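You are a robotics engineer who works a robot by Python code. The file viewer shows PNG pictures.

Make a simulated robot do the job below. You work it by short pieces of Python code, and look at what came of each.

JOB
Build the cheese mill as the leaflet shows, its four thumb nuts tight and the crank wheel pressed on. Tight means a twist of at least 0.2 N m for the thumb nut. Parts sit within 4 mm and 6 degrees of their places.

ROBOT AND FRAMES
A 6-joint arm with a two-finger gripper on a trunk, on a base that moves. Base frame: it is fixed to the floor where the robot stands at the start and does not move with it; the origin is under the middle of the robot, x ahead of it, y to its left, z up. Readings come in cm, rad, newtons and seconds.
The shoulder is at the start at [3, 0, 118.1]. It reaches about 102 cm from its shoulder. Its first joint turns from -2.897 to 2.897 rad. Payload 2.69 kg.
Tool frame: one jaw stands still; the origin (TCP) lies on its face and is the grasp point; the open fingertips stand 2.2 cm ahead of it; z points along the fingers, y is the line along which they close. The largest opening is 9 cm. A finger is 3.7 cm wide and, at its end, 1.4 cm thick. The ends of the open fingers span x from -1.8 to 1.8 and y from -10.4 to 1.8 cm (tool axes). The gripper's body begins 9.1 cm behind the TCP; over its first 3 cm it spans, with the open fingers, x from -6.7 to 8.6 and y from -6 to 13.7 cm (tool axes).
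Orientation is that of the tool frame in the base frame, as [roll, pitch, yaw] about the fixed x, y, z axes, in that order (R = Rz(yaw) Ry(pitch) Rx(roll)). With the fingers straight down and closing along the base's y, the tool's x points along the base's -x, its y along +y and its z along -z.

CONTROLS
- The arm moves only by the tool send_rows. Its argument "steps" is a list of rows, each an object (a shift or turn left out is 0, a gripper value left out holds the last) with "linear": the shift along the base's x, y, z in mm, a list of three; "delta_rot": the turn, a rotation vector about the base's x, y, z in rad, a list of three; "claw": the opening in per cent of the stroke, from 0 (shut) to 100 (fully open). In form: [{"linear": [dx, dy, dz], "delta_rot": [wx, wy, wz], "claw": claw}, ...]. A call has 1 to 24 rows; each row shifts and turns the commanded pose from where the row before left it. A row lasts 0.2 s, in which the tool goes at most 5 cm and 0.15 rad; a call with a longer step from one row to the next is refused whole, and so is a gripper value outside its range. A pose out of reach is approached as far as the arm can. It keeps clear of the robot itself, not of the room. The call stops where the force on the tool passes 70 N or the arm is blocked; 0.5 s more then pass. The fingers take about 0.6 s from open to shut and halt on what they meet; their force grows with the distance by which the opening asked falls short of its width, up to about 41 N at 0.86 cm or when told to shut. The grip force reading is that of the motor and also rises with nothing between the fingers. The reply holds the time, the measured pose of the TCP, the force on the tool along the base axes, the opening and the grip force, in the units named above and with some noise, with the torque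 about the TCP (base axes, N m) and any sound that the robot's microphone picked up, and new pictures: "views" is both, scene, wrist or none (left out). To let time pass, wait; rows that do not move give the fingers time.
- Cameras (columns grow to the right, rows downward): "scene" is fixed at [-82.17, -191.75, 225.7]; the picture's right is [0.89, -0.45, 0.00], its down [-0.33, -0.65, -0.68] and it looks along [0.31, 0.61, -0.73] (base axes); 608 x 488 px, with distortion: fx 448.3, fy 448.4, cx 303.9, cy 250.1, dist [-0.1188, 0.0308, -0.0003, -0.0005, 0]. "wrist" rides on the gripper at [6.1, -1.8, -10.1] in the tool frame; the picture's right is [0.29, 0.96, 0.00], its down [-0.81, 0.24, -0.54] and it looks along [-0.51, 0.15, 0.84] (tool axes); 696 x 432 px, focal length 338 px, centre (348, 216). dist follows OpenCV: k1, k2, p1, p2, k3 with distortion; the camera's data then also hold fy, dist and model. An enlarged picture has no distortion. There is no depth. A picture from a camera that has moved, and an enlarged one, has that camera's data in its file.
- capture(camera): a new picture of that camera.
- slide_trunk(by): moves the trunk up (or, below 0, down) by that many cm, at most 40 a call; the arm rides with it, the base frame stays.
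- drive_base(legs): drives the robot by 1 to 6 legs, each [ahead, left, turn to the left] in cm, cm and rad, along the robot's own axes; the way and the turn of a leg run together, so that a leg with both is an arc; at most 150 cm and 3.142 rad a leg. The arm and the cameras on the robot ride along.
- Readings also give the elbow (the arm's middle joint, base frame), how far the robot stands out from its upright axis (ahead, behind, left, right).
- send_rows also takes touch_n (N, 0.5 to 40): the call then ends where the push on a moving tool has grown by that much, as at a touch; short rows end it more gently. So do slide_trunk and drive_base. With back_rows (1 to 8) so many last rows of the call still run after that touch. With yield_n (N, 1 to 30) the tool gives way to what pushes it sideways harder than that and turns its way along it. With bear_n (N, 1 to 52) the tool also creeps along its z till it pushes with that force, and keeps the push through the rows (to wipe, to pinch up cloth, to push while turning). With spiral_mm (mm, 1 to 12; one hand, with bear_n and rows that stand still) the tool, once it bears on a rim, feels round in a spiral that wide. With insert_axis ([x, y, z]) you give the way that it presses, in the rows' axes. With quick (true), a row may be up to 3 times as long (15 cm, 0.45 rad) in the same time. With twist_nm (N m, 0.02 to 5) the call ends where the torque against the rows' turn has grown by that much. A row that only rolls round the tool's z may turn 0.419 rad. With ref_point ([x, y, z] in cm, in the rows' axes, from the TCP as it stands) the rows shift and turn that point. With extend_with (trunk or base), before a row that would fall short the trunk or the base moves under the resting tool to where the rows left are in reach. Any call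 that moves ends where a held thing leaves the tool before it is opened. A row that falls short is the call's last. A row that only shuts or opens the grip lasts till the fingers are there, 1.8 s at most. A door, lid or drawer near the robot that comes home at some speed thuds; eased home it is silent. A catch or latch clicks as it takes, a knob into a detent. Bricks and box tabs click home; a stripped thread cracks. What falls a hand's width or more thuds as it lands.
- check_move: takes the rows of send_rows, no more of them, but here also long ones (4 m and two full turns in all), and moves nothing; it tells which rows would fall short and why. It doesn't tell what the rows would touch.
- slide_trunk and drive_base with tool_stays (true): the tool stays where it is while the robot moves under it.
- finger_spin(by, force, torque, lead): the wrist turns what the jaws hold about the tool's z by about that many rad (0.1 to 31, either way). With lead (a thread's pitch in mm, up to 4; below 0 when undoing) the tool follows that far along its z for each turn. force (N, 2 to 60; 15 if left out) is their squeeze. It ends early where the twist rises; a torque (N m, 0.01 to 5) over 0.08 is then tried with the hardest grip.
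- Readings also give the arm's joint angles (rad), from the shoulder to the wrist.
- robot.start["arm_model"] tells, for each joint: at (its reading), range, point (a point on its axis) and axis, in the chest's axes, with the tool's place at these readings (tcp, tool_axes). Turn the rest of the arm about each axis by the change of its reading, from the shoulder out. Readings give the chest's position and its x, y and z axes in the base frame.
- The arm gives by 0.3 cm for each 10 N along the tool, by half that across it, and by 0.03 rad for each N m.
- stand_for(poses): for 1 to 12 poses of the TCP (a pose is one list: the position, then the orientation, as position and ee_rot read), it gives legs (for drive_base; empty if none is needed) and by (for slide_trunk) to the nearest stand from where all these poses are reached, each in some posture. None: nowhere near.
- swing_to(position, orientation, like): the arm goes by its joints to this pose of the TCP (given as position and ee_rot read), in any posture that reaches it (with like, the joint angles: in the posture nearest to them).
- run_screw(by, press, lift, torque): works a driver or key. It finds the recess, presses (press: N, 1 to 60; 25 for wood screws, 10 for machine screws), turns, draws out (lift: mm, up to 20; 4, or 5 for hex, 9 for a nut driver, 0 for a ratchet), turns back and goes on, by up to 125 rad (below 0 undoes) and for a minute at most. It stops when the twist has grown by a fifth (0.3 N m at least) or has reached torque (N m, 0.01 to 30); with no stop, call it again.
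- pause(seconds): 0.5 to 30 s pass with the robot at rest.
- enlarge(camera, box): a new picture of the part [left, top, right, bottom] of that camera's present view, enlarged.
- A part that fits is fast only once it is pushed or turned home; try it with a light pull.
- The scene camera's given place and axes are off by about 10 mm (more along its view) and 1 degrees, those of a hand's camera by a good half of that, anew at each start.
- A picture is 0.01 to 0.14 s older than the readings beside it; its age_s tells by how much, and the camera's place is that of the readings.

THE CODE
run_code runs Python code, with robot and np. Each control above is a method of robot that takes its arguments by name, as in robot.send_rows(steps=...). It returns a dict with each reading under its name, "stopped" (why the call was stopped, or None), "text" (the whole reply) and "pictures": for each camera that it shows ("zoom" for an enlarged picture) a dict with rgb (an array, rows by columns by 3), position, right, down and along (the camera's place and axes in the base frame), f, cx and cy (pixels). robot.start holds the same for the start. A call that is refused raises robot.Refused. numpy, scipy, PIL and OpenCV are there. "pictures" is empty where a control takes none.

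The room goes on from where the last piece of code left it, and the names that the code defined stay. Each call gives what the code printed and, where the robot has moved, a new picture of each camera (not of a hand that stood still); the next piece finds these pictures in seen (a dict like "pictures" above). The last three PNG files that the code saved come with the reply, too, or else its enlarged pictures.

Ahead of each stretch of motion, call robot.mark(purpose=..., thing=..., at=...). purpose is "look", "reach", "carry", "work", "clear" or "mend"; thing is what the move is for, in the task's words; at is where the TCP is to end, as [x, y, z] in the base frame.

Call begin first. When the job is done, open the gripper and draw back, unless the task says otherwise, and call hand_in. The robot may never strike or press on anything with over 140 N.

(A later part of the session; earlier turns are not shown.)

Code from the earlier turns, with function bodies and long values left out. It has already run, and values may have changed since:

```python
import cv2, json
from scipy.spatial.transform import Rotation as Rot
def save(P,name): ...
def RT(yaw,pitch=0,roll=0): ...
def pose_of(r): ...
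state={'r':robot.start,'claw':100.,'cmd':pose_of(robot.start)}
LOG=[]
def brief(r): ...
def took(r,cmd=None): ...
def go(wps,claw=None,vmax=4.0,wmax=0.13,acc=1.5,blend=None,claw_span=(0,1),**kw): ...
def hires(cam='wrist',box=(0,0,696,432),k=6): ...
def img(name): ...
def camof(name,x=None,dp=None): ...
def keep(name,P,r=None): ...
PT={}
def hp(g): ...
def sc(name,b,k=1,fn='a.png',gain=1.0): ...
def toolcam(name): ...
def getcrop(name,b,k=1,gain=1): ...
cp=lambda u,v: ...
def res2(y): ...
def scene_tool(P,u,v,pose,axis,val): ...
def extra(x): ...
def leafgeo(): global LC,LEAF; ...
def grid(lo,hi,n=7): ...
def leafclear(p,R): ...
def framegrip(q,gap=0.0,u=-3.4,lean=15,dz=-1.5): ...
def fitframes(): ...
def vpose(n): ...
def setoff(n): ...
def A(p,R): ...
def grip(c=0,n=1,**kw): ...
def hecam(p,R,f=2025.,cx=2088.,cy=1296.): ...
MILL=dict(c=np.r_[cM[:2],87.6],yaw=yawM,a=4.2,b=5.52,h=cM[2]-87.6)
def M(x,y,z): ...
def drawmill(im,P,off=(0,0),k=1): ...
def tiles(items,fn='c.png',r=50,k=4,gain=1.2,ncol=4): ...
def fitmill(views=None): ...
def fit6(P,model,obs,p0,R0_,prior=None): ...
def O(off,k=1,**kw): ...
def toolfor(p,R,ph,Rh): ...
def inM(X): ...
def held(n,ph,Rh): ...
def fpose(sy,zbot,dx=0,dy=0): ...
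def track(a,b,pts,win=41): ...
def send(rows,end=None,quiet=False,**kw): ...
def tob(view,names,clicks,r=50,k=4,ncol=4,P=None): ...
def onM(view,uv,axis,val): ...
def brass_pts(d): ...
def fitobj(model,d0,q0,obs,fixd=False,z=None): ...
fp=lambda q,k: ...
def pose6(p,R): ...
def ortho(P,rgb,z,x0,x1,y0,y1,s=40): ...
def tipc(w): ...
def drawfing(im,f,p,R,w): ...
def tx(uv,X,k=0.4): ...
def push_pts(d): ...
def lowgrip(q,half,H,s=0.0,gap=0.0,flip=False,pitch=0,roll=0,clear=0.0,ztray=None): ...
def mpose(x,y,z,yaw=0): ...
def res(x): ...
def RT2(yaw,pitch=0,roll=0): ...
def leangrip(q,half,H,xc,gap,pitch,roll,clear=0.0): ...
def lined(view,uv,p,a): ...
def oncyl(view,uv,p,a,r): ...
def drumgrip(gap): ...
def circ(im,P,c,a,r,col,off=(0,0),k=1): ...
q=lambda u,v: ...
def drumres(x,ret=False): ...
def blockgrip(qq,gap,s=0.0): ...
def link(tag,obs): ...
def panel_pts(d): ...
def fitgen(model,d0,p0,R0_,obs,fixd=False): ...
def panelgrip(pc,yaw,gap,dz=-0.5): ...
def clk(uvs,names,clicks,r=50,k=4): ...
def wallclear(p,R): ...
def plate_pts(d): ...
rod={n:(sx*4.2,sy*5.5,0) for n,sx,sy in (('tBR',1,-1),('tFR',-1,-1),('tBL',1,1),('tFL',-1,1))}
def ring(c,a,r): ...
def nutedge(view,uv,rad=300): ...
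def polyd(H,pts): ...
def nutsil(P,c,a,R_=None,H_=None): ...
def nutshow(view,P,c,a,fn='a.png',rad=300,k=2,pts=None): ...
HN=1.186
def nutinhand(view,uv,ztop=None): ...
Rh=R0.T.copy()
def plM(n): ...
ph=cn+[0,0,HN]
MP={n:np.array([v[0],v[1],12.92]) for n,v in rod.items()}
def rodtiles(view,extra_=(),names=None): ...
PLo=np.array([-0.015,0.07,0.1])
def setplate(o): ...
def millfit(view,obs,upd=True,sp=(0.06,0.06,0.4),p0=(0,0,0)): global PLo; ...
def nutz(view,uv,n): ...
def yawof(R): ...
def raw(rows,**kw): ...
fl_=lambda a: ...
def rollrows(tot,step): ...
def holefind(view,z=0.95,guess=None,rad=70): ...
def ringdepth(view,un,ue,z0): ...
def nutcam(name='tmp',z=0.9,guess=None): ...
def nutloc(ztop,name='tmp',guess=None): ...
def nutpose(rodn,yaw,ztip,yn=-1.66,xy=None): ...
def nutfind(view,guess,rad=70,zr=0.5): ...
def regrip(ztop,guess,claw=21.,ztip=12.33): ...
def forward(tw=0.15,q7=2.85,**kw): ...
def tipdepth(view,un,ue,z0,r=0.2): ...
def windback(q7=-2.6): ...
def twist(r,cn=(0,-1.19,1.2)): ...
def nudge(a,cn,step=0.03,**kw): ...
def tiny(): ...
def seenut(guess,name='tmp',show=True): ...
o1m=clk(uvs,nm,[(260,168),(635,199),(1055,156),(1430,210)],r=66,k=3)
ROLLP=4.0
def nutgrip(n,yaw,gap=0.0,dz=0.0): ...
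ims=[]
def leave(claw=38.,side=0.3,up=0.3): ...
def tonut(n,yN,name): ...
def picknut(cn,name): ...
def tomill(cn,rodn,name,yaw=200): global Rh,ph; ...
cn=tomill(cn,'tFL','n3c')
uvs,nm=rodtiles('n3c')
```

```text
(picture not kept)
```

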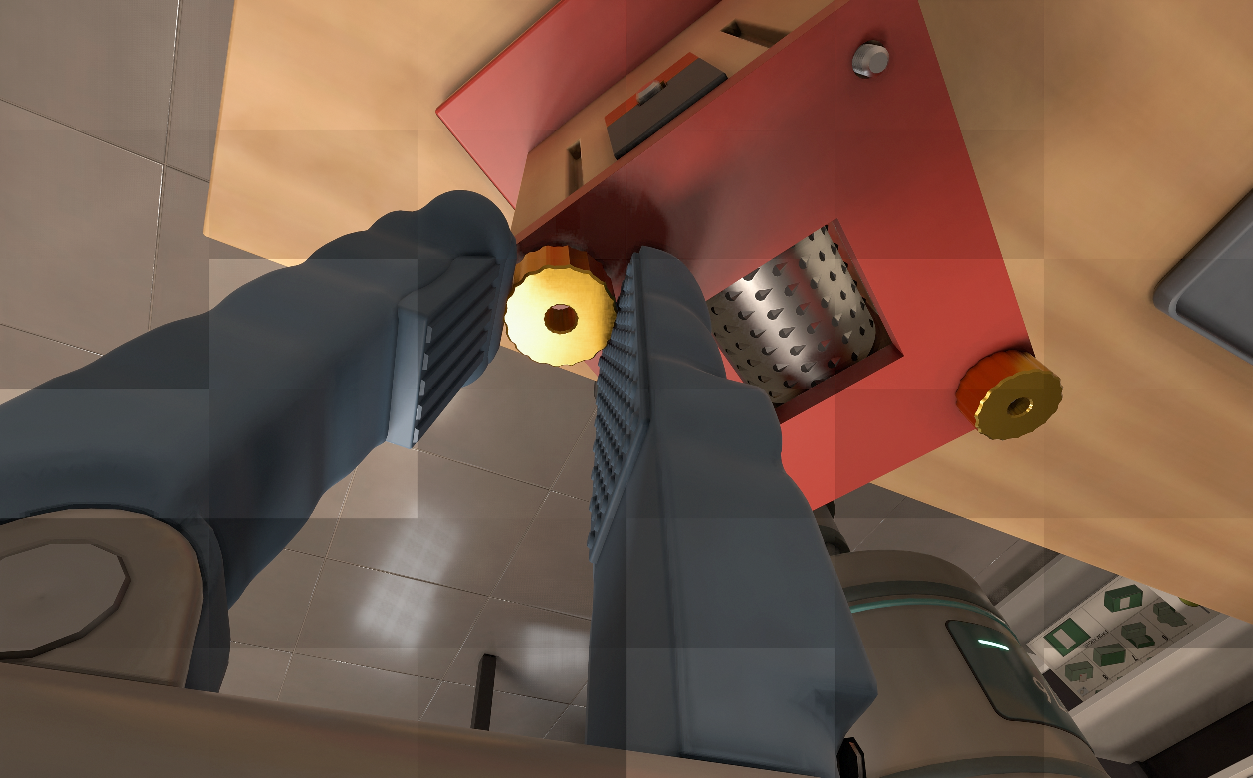

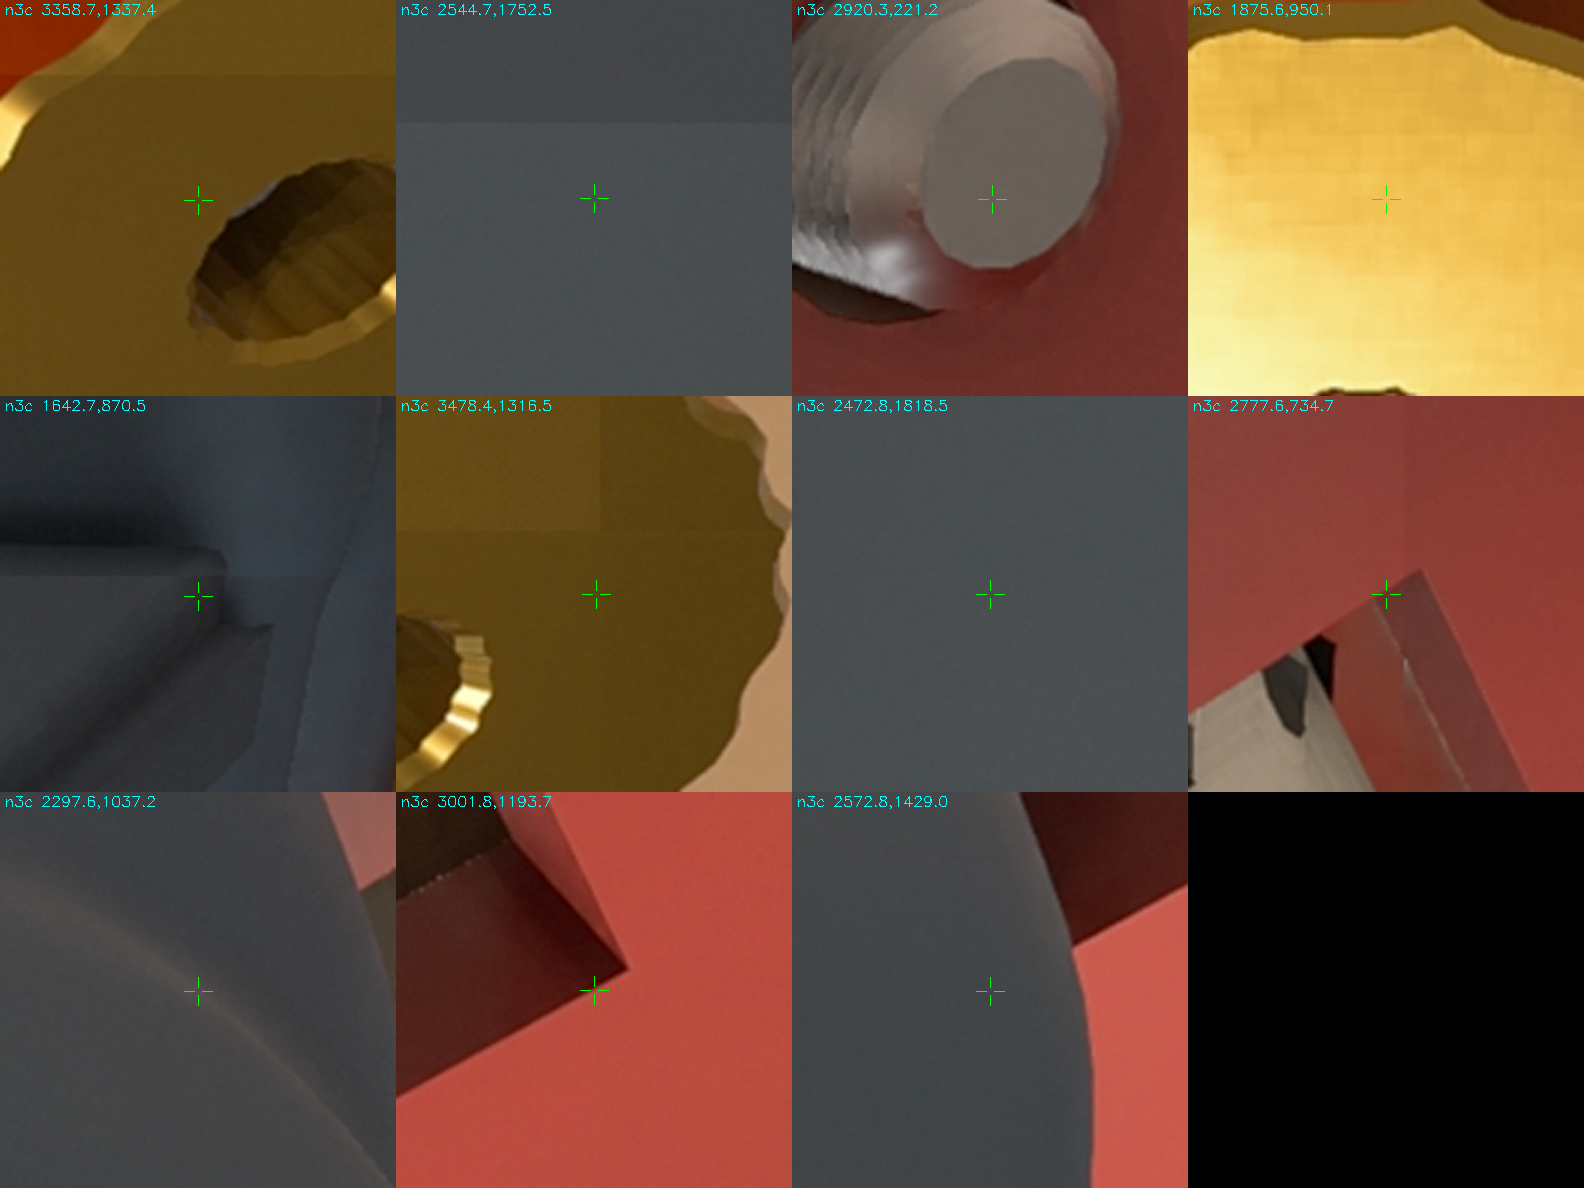

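```python
for n,v in rod.items(): MP['n'+n[1:]]=np.array([v[0],v[1],13.39])
o=clk(uvs,nm,[(325,259),None,(1014,163),None,None,None,None,(1422,569),None,(629,968),None],r=66,k=3);o['nBR']=o.pop('tBR')
millfit('n3c',o,p0=PLo,sp=(0.015,0.015,0.1))
def placenut(view,cn,rodn,yaw=200):
    global ph
    p,R=vpose(view);ph=cn+R.T@[0,0,-HN];print('nut bottom',inM(p+R@ph));setoff(view);state['off']=(state['off'][0],np.eye(3))
    x,y=MP[rodn][:2];yw=yawof(state['cmd'][1])-MILL['yaw']
    r=go([mpose(x,y,13.2,yw),mpose(x,y,12.2,yw)],vmax=0.2,acc=0.15,blend=0.05,touch_n=3.5)
    p,R=pose_of(r);b=inM(p+R@ph);print('nut bottom',b);return b
b=placenut('n3c',cn,'tFL')
cn=seenut([0,-1.2,1.1]);uh=nutfind('tmp',cn)[1];tiles([('tmp',uh)],r=66,k=3,gain=1.6,ncol=1)
```

```text
millfit 0.7 [ 0.097 -0.026  0.242  0.022 -0.    -0.     0.035 -0.041 -0.464]
mill moved [-2.721 -1.005  0.   ] -14.892411876431103
nut bottom [-4.322  5.495 13.524]
cmd-actual [-0.049 -0.151  0.037] [0.004 0.002 0.002]
t 378.1 pos [58.07, 14.06, 102.82] rot [3.064, 0.002, 0.345] F [-2.4, 0.2, -1.0] T [-0.06, -0.04, 0.01] w 2.34 ff 41.2 STOP: stopped in row 8: the force on the tool changed by as much as was asked; the commanded pose now lies on the row's line, as far along as the tool got
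nut bottom [-4.318  5.402 12.749]
   nut in tool [-0.023 -1.162  1.12 ] score 5.3 1.8 top z 13.84
at 378 s; pictures: scene, wrist, a.png, c.png
```

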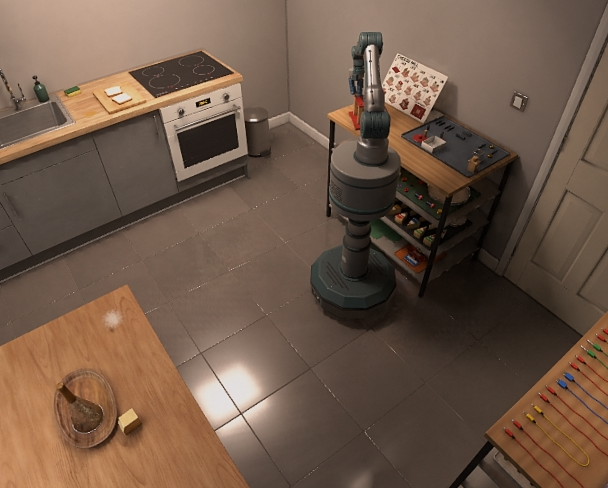

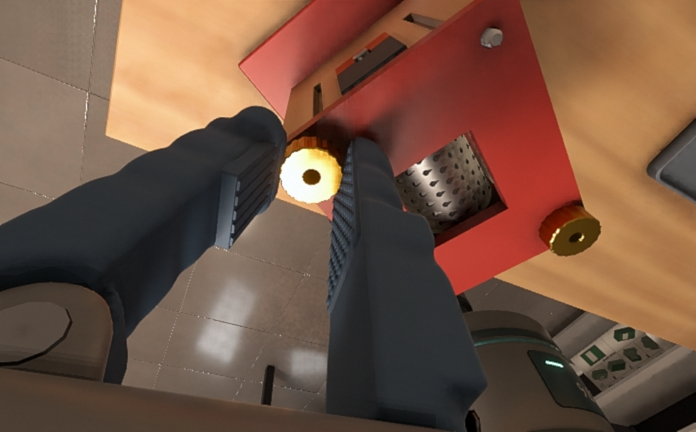

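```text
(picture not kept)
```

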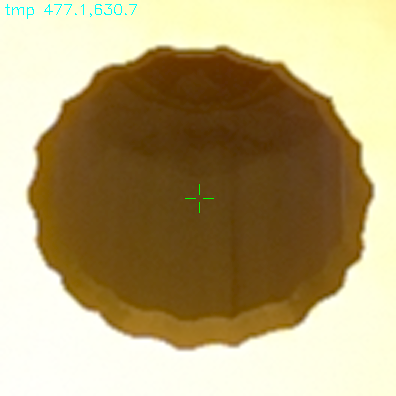

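```python
def holeshot():
    c,uh,s1,s2=nutfind('tmp',[0,-1.2,1.0]);return getcrop('tmp',(int(uh[0])-66,int(uh[1])-66,int(uh[0])+66,int(uh[1])+66),3,1.6)
def first():
    cn=seenut([0,-1.2,1.1]);p,R=pose_of(state['r']);sh=[holeshot()]
    r=raw([{'delta_rot':[0.,0.,-0.148]} for i in range(24)],ref_point=fl_(R@(cn+[0,0,0.15])),bear_n=3,yield_n=1.5,twist_nm=0.2)
    if not r['stopped']: r=forward(q7=2.7)
    sh.append(holeshot());return r,sh
robot.mark(purpose='work',thing='thumb nut',at=fl_(M(-4.2,5.5,14.5)))
r,sh=first();save(np.hstack(sh),'a.png')
```

```text
nut in tool [-0.023 -1.162  1.12 ] score 5.3 1.8 top z 13.84
t 383.3 pos [57.81, 16.26, 102.62] rot [3.068, -0.004, 3.078] F [3.4, 2.2, 0.6] T [-0.02, -0.03, 0.05] w 2.34 ff 40.8 STOP: None
   q7 1.157 {}
   nut in tool [-0.015 -1.162  1.08 ] score 3.2 1.7 top z 13.72
t 385.9 pos [58.92, 15.13, 102.56] rot [3.067, -0.006, 1.529] F [5.3, 0.4, 1.0] T [-0.02, 0.02, 0.02] w 2.34 ff 40.8 STOP: None
   q7 2.794 {}
   nut in tool [-0.038 -1.162  1.14 ] score 3.2 1.9 top z 13.58
at 386 s; pictures: scene, wrist, a.png
```

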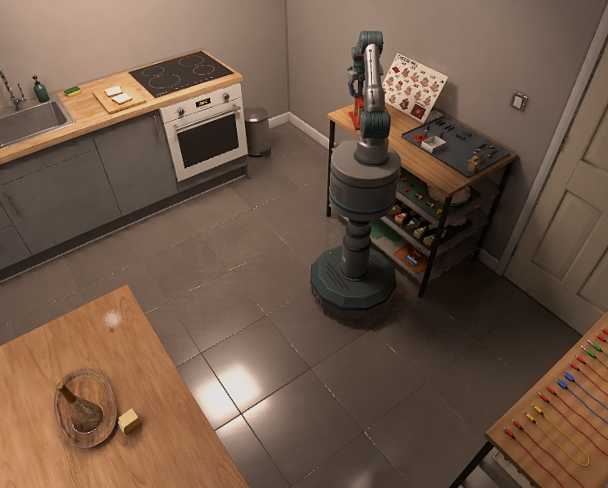

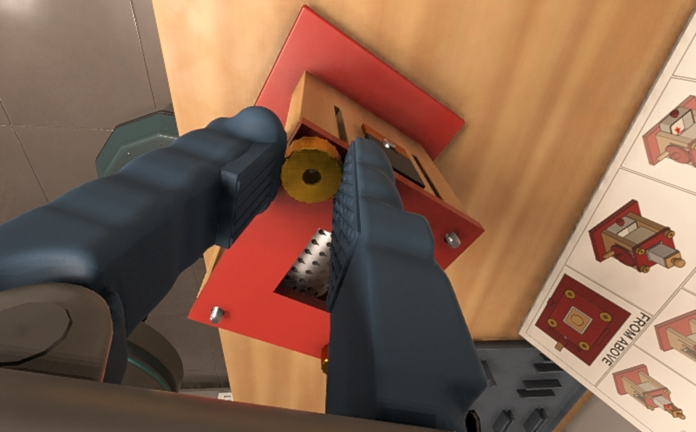

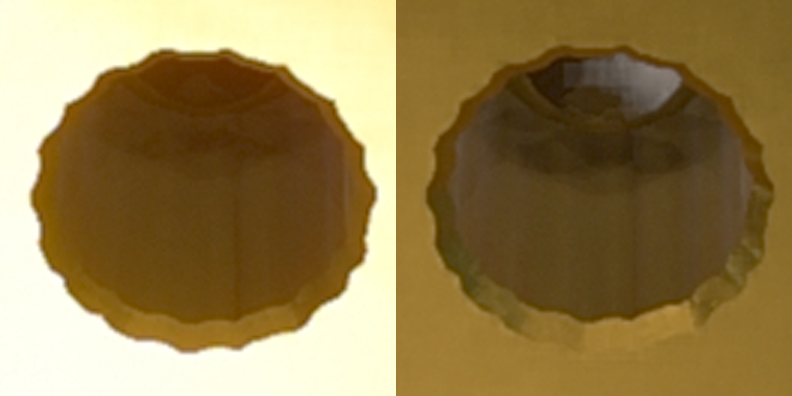

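```python
import io,contextlib
def rundown(zt,nmax=5):
    sh=[]
    for i in range(nmax):
        buf=io.StringIO()
        try:
            with contextlib.redirect_stdout(buf):
                windback();regrip(zt,[0,-1.68,1.55]);q0=state['r']['joint angles'][-1];r=forward(q7=2.68)
        except Exception:
            print(buf.getvalue());raise
        zt-=(r['joint angles'][-1]-q0)/(2*np.pi)*0.1
        if r['stopped']: seenut([0,-1.2,1.0])
        sh.append(holeshot());print('stroke',i,'top est %.2f'%zt,'F',[L_['force'] for L_ in LOG[-4:]],'twist %.2f'%twist(r),'q7',r['joint angles'][-1],r['stopped'])
        if r['stopped']: break
    save(cv2.resize(np.hstack(sh),None,fx=0.75,fy=0.75),'a.png');return r
r=rundown(13.70)
```

```text
nut in tool [-0.124 -1.177  0.82 ] score 3.1 2.1 top z 13.61
stroke 0 top est 13.66 F [[1.3, 0.6, 0.4], [-0.6, -0.5, 0.1], [-0.3, 2.4, 2.0], [-0.9, -2.2, 1.5]] twist -0.02 q7 -0.049 stopped in row 20: the torque grew by the amount asked; the commanded pose is now the measured one
at 399 s; pictures: scene, wrist, a.png
```

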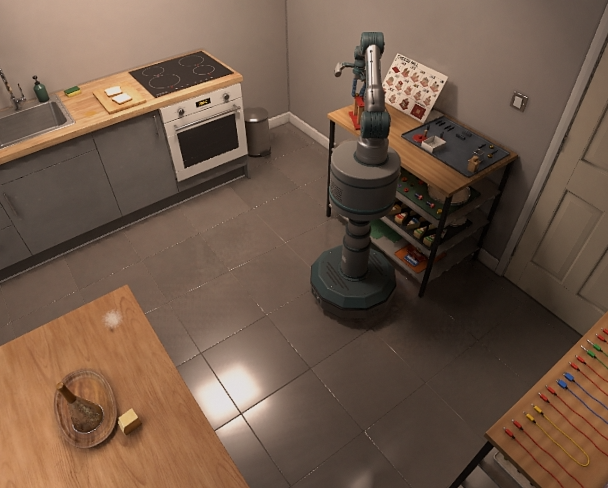

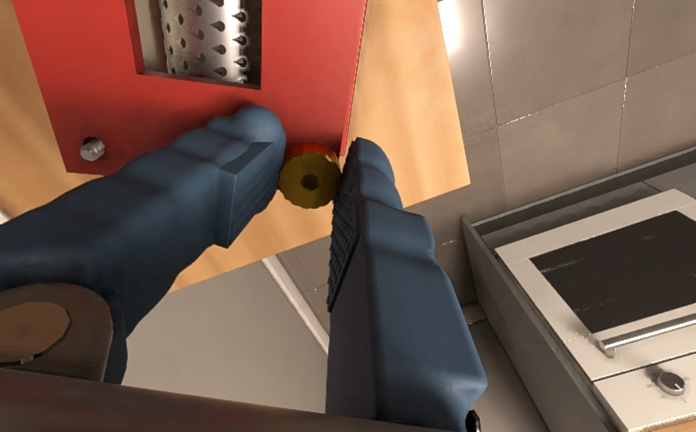

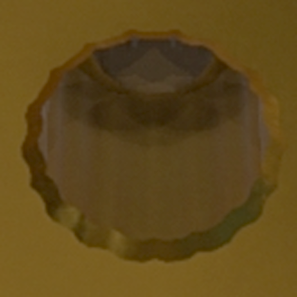

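```python
for L_ in LOG[-2:]: print(L_['text'].replace('\n',' | ')[:330])
keep('n3d',hires('wrist'));uvs,nm=rodtiles('n3d',names=['tBL','c1','w1','w2'])
sc('n3d',(1600,650,2400,1300),1.2,'b.png',1.7)
```

```text
time: 394.1 | position: [58.41, 14.18, 102.36] | ee_rot: [3.055, 0.004, 0.643] | force: [-0.3, 2.4, 2.0] | ft_torque: [0.07, -0.01, 0.0] | grip_width: 2.5 | finger_force: 24.3 | joint angles: [-1.131, 0.782, 0.0, 1.386, -0.087, 1.016, -2.602] | elbow: [43.17, -14.59, 144.08] | joints allow a turn about the tool's z of: [5.585, -
time: 399.3 | position: [56.63, 15.56, 102.26] | ee_rot: [3.05, -0.021, -2.043] | force: [-0.9, -2.2, 1.5] | ft_torque: [0.01, 0.0, -0.05] | grip_width: 2.43 | finger_force: 22.5 | joint angles: [-1.105, 0.782, 0.0, 1.388, 0.106, 0.991, -0.049] | elbow: [43.78, -14.94, 143.91] | joints allow a turn about the tool's z of: [2.967,
['tBL', 'c1', 'w1', 'w2']
at 399 s; pictures: c.png, b.png
```

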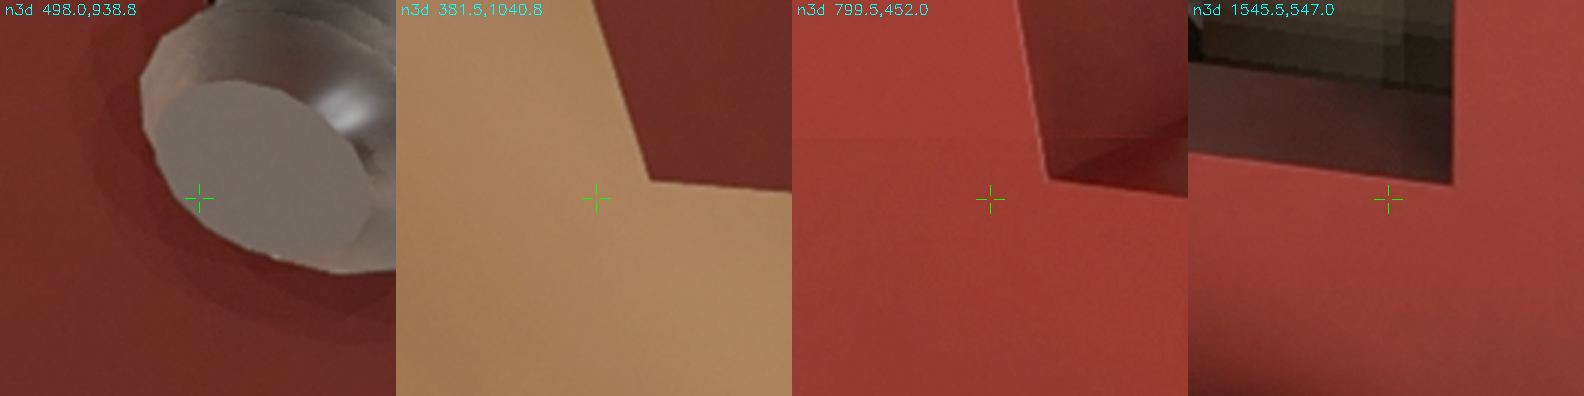

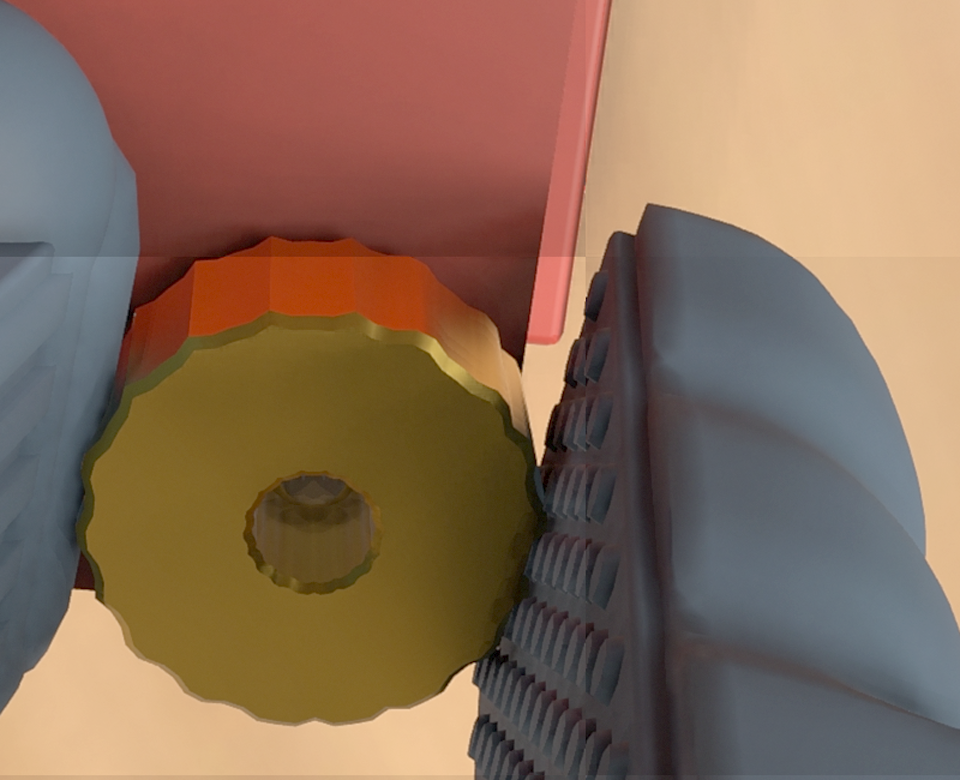

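```python
o=clk(uvs,nm,[(261,169),(649,181),(1047,179),(1452,186)],r=66,k=3)
millfit('n3d',o,p0=PLo,sp=(0.015,0.015,0.1));p,R=vpose('n3d');print('tip corners',[inM(p+R@[x,0,2.35]) for x in (-1.85,1.85)])
ROLL=7.0
def regrip(ztop,guess,claw=21.,ztip=12.53,opened=True):
    cn=seenut(guess);p,R=pose_of(state['r']);top=p+R@cn;Rv=R if opened else RT(yawof(R),0,ROLL)
    def at(yn,dz=0):
        q=top-Rv@[0,yn,1.1];q[2]=top[2]-(ztop-ztip)-(Rv@[0,0,2.2])[2]+dz;return q
    q1=at(-1.5,0.1);q2=at(-1.24);assert np.linalg.norm((q2-p)[:2])<0.9
    n=int(np.ceil(np.linalg.norm(q1-p)/0.9))
    rows=[{'linear':fl_((q1-p)*10/n)} for i in range(n)]+[{'linear':fl_((q2-q1)*10)},{'claw':claw}]
    if not opened: rows=[{'claw':34.},{'linear':fl_((q2-p)*10),'delta_rot':fl_(Rot.from_matrix(Rv@R.T).as_rotvec())},{'claw':claw}]
    r=raw(rows);assert 2.2<r['grip_width']<2.62 and r['finger_force']>8,'no grip'
    return r
regrip(13.66,[0,-1.2,0.9],opened=False);r=forward(q7=2.68);save(holeshot(),'a.png')
```

```text
millfit 1.4 [-0.153 -0.015 -0.088 -0.004  0.    -0.     0.044 -0.025 -0.463]
mill moved [-2.874 -1.02   0.   ] -14.980082900356697
tip corners [array([-5.249,  7.406, 12.156]), array([-5.749,  3.74 , 12.233])]
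   nut in tool [-0.122 -1.18   0.82 ] score 3.1 1.9 top z 13.61
t 401.1 pos [56.82, 15.68, 102.36] rot [3.02, 0.001, -2.045] F [1.1, -1.9, -0.4] T [-0.04, -0.01, -0.03] w 2.43 ff 24.7 STOP: None
   q7 -0.086 {}
   nut in tool [ 0.02  -1.175  0.9  ] score 3.0 2.0 top z 13.60
t 406.1 pos [58.92, 15.02, 102.49] rot [3.024, 0.001, 1.481] F [1.5, -2.9, -0.4] T [0.01, 0.02, 0.06] w 2.43 ff 23.9 STOP: None
   q7 2.892 {}
   nut in tool [ 0.001 -1.168  0.94 ] score 3.0 1.7 top z 13.64
at 406 s; pictures: scene, wrist, a.png
```

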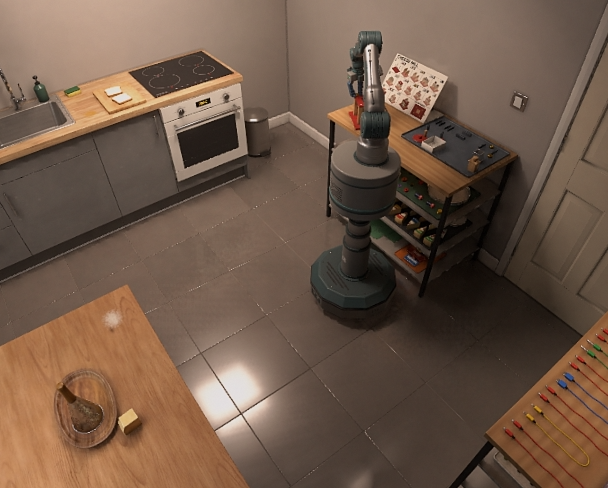

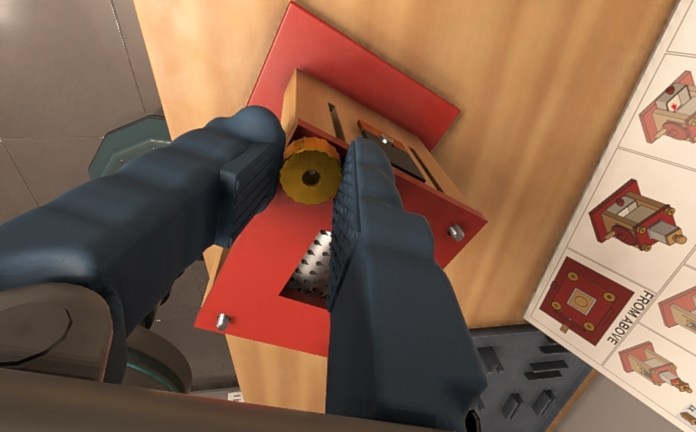

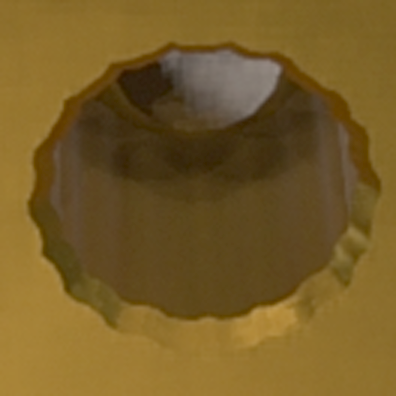

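```python
r=rundown(13.62);cn=seenut([0,-1.2,1.1])
```

```text
stroke 0 top est 13.53 F [[0.5, 0.2, 0.6], [-1.1, 2.2, 0.1], [2.1, 2.0, -0.4], [1.6, -2.5, 0.9]] twist 0.02 q7 2.85 None
stroke 1 top est 13.45 F [[0.3, 0.0, -0.3], [0.8, 2.8, 0.1], [0.9, 0.5, 0.2], [1.4, -2.3, -0.6]] twist -0.02 q7 2.871 None
   nut in tool [-0.181 -1.17   1.2  ] score 2.9 1.6 top z 13.27
stroke 2 top est 13.38 F [[-0.3, -0.6, 0.5], [-1.5, -1.2, -0.2], [0.2, -0.6, 0.3], [0.4, 0.5, -0.1]] twist -0.04 q7 1.311 stopped in row 5: the torque grew by the amount asked; the commanded pose is now the measured one
   nut in tool [-0.183 -1.168  1.2  ] score 2.9 1.6 top z 13.27
at 455 s; pictures: scene, wrist, a.png
```

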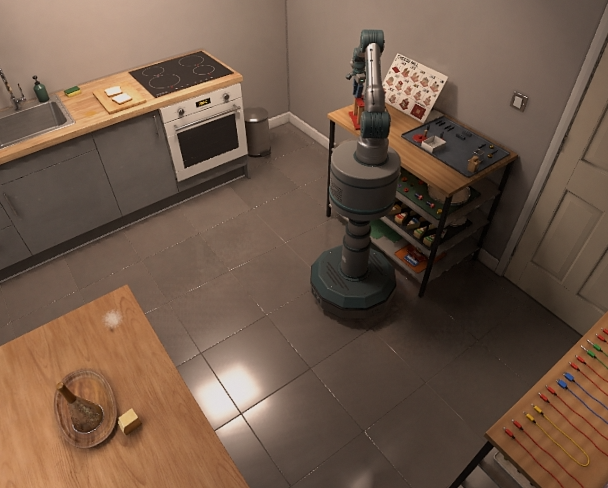

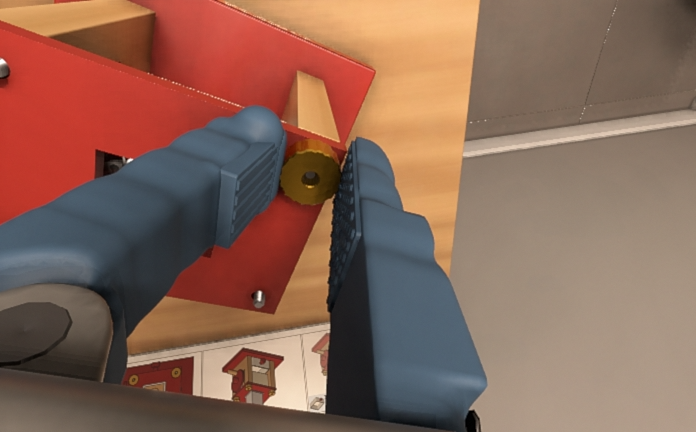

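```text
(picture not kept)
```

```python
def tighten(first=0.45):
    r=raw([{'claw':0.}]);cn=seenut([0,-1.2,1.15]);a0=getcrop('tmp',(230,370,710,870),0.8,1.8);h0=cv2.resize(holeshot(),(400,400));cn=cn+[0,0,0.1]
    a=first
    for i in range(5):
        assert state['r']['joint angles'][-1]+a*1.1<2.98,'no wrist room'
        r=nudge(a,cn,step=0.05,twist_nm=0.42 if i==0 else 0.25);t=twist(r,cn)
        if t>0.27 or r['stopped']: break
        a=float(np.clip((0.33-t)/0.3,0.15,0.4))
    seenut([0,-1.2,1.15]);save(np.hstack([a0,getcrop('tmp',(230,370,710,870),0.8,1.8),h0,cv2.resize(holeshot(),(400,400))]),'a.png');return r
r=tighten()
```

```text
t 455.6 pos [57.91, 16.16, 102.35] rot [3.016, 0.002, 2.93] F [-1.5, -1.8, 0.1] T [0.1, 0.0, -0.09] w 2.37 ff 39.5 STOP: None
   q7 1.302 {'mean force': [-0.46, -0.86, 0.91]}
   nut in tool [-0.181 -1.156  1.19 ] score 2.9 1.5 top z 13.29
t 459.0 pos [58.3, 15.89, 102.6] rot [3.02, 0.002, 2.489] F [-1.4, -2.9, 0.4] T [0.02, -0.05, 0.28] w 2.37 ff 39.3 STOP: None
   q7 1.81 {}
   twist about rod 0.279
   nut in tool [-0.156 -1.155  1.19 ] score 3.1 1.5 top z 13.46
at 459 s; pictures: scene, wrist, a.png
```

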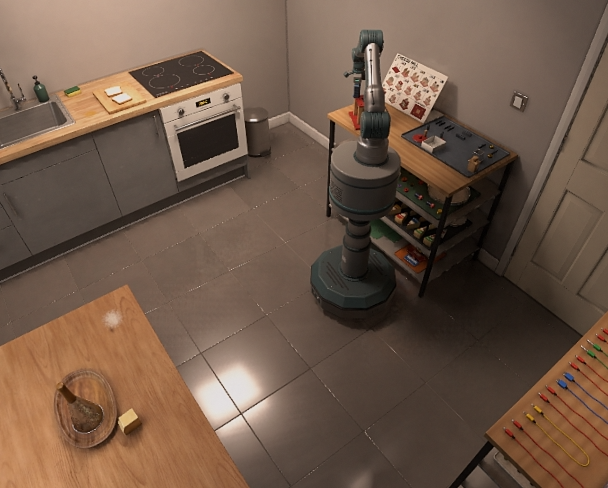

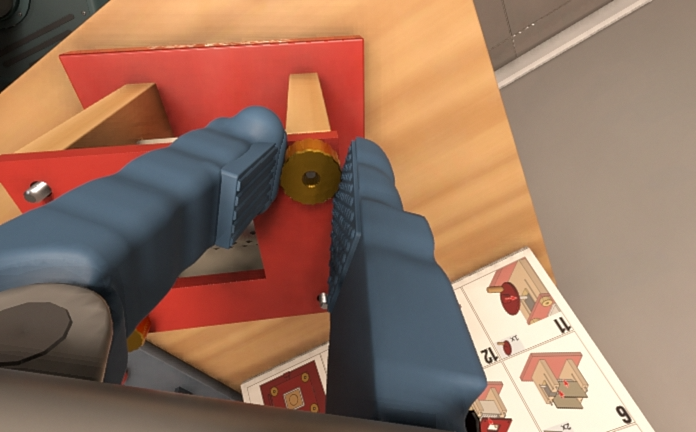

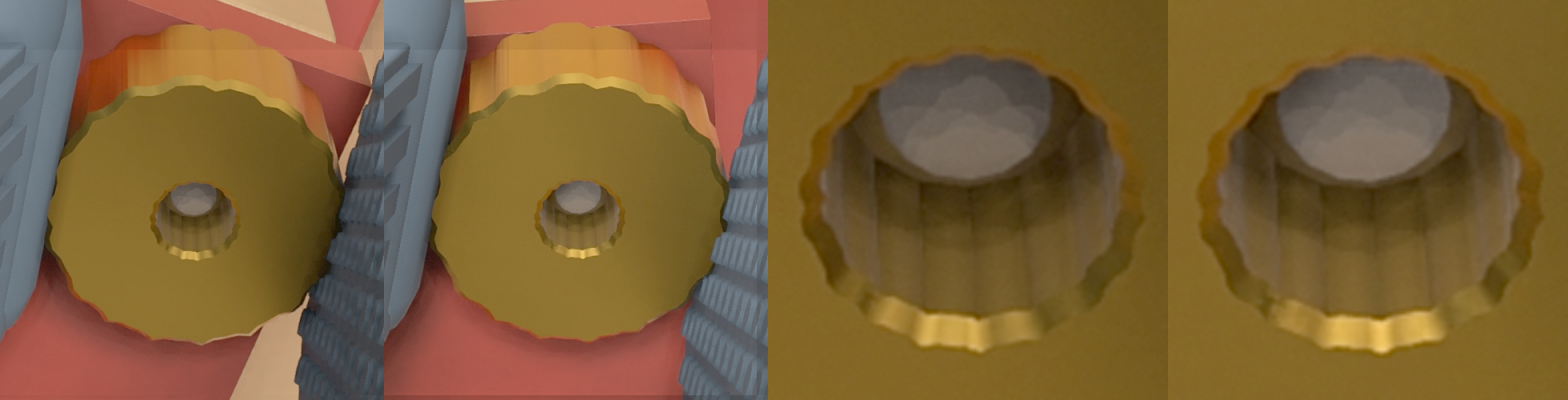

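```python
r=nudge(0.16,np.array([-0.16,-1.155,1.29]),step=0.05,twist_nm=0.25)
if twist(r)>0.28:
    robot.mark(purpose='clear',thing='thumb nut',at=fl_(pose_of(state['r'])[0]+[0,0,4]))
    leave();cn=tonut('n4',40,'n4a')
```

```text
t 460.0 pos [58.4, 15.89, 102.5] rot [3.021, 0.004, 2.33] F [-1.9, -3.5, 0.0] T [0.04, -0.05, 0.3] w 2.37 ff 39.6 STOP: None
   q7 1.99 {}
   twist about rod 0.294
t 461.3 pos [58.68, 16.2, 102.82] rot [3.02, 0.004, 2.318] F [-0.7, 0.5, 0.2] T [0.02, -0.02, -0.03] w 3.37 ff 0.0 STOP: None
t 468.2 pos [101.61, -54.19, 91.28] rot [3.069, 0.001, -2.447] F [-1.1, 0.0, 0.5] T [0.04, -0.02, 0.02] w 3.22 ff 0.1 STOP: None
[ 0.001 -1.555  3.827] [102.427 -55.166  87.35 ] [102.429 -55.18   87.374] 3.2868385613538775 1.3873638666631178
at 468 s; pictures: scene, wrist, b.png
```

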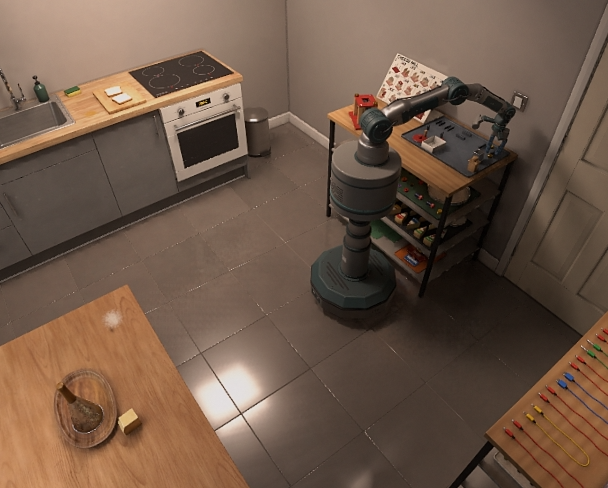

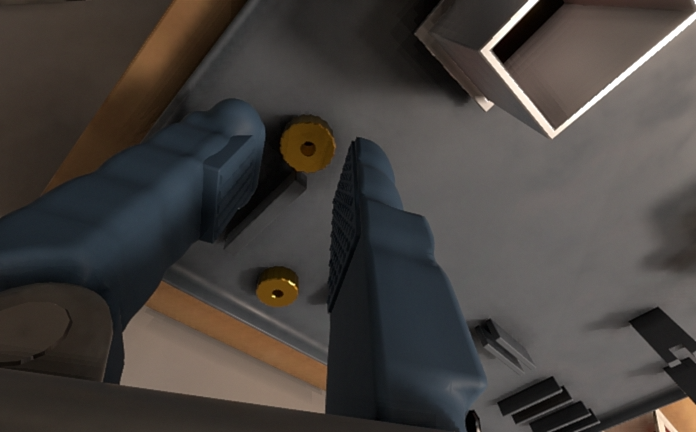

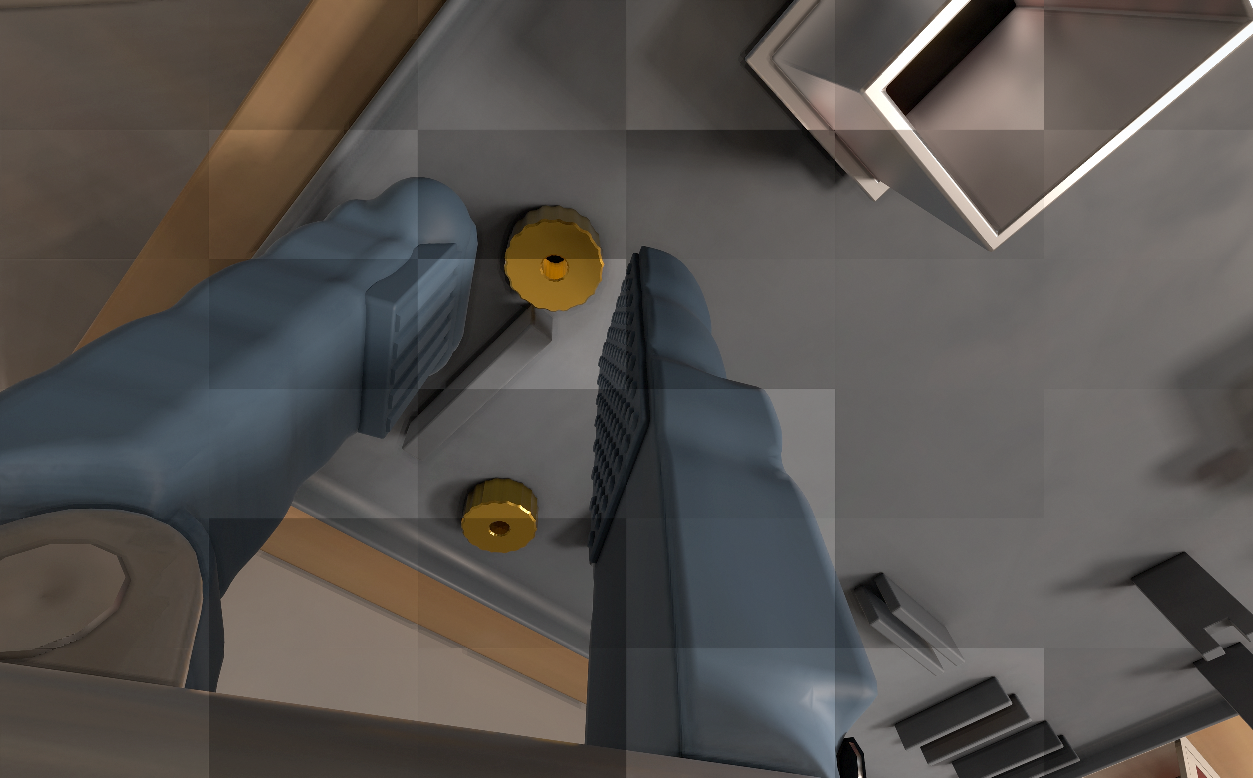

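```python
cn=picknut(cn,'n4b');cn=tomill(cn,'tBL','n4c');uvs,nm=rodtiles('n4c',names=['tFR','nBR','nFL','c1','c3','c4','w1','w2','w3','w4'])
```

```text
t 469.4 pos [101.5, -54.14, 89.16] rot [3.068, 0.0, -2.444] F [0.2, -0.1, 0.0] T [0.01, 0.01, 0.03] w 3.22 ff 0.1 STOP: None
t 471.0 pos [101.6, -54.17, 88.6] rot [3.068, 0.0, -2.444] F [0.3, 0.1, 0.9] T [-0.03, -0.01, 0.0] w 3.22 ff 0.0 STOP: stopped in row 5: the force on the tool changed by as much as was asked; the commanded pose now lies on the row's line, as far along as the tool got
t 471.5 pos [101.62, -54.17, 88.6] rot [3.066, 0.0, -2.444] F [-1.2, 0.1, 2.4] T [0.04, -0.02, 0.02] w 2.4 ff 40.9 STOP: None
   nut in tool [ 0.077 -1.164  1.02 ] score 4.1 1.6 top z -0.23
t 478.7 pos [65.9, 11.25, 103.66] rot [3.067, 0.003, 0.348] F [0.1, 0.3, -0.4] T [-0.06, 0.0, 0.04] w 2.4 ff 40.5 STOP: None
[ 0.077 -1.164  1.02 ] [ 0.044 -1.163  1.1  ] 4.848332719064885 2.1023111122992586
['tFR', 'nBR', 'nFL', 'c1', 'c3', 'c4', 'w1', 'w2', 'w3', 'w4']
at 479 s; pictures: scene, wrist, a.png, b.png, c.png
```

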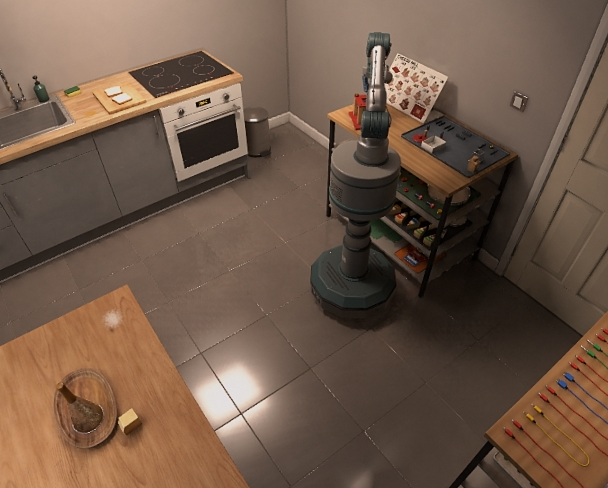

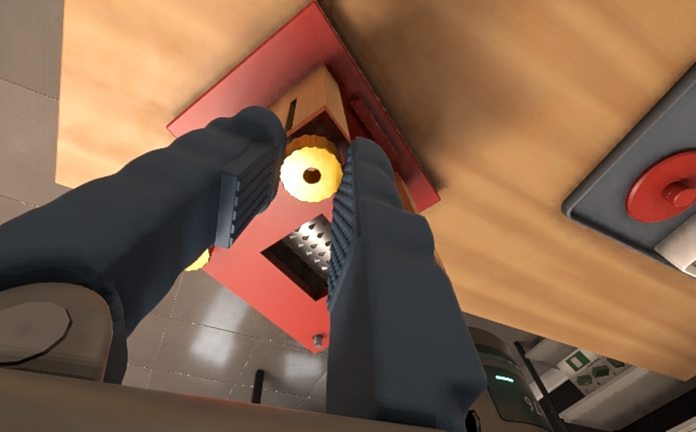

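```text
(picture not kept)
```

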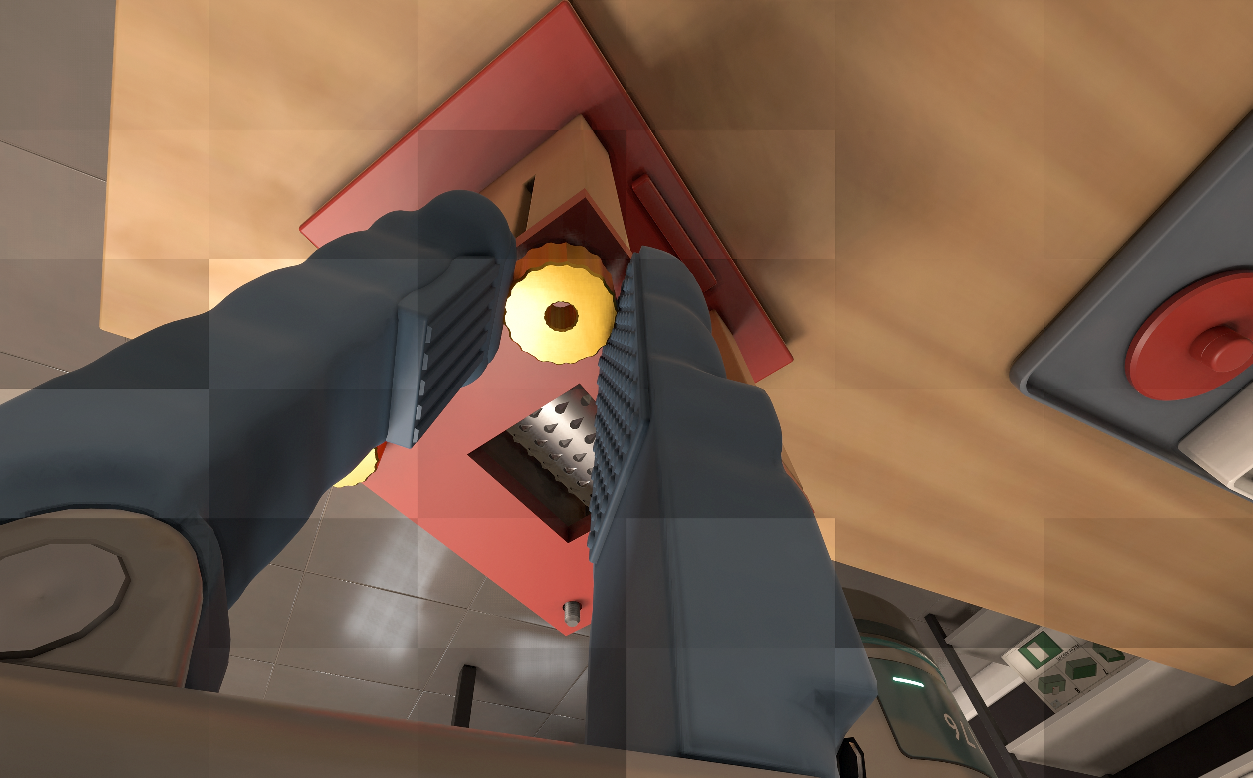

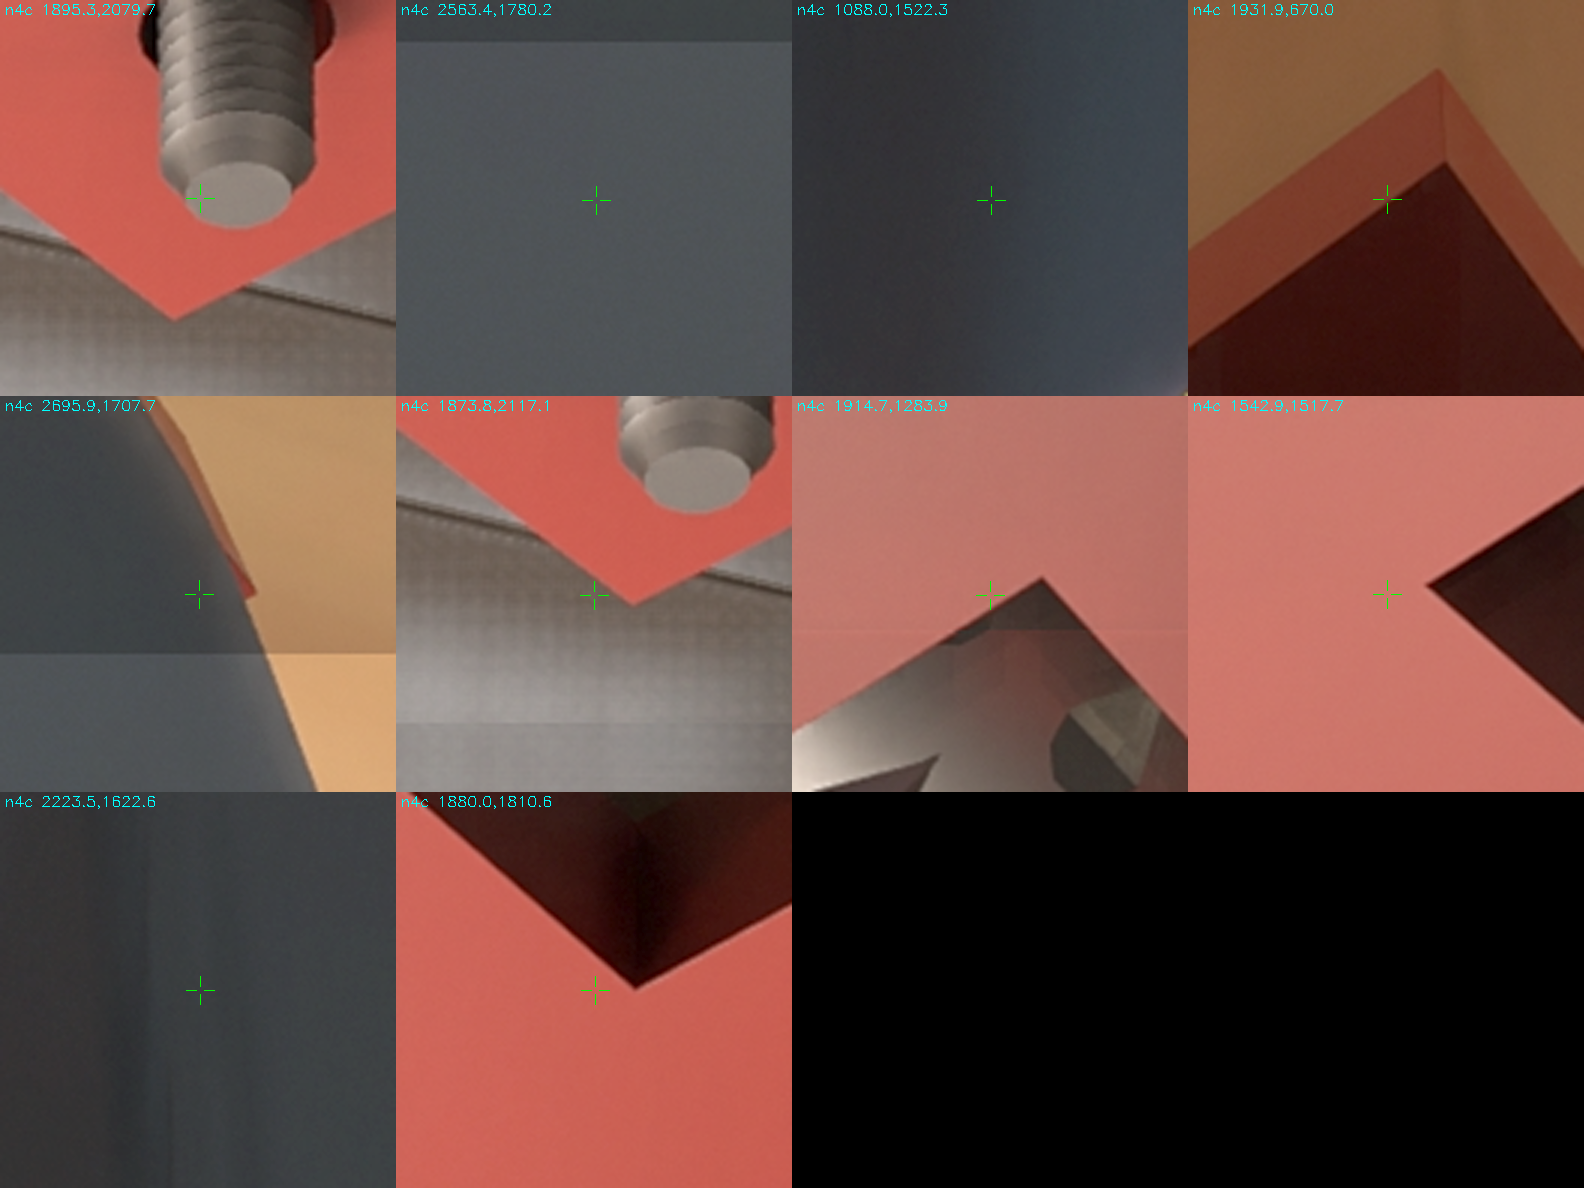

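```python
o=clk(uvs,nm,[(238,195),None,None,(1445,161),(256,594),(633,605),(1043,577),(1425,584),None,(636,990)],r=66,k=3)
millfit('n4c',o,p0=PLo,sp=(0.015,0.015,0.1))
b=placenut('n4c',cn,'tBL')
cn=seenut([0,-1.2,1.1]);save(holeshot(),'a.png')
```

```text
millfit 1.5 [ 0.189 -0.043  0.014 -0.098  0.001 -0.     0.041 -0.032 -0.456]
mill moved [-2.685 -1.064  0.   ] -14.966435789441741
nut bottom [ 3.945  5.517 13.437]
cmd-actual [-0.142  0.071  0.314] [0.004 0.    0.   ]
t 480.8 pos [65.96, 11.26, 102.61] rot [3.067, 0.001, 0.348] F [-1.3, 3.2, -0.4] T [-0.02, -0.05, 0.01] w 2.4 ff 40.8 STOP: stopped in row 8: the force on the tool changed by as much as was asked; the commanded pose now lies on the row's line, as far along as the tool got
nut bottom [ 4.039  5.454 12.542]
   nut in tool [ 0.051 -1.167  1.14 ] score 5.5 2.0 top z 13.65
at 481 s; pictures: scene, wrist, a.png
```

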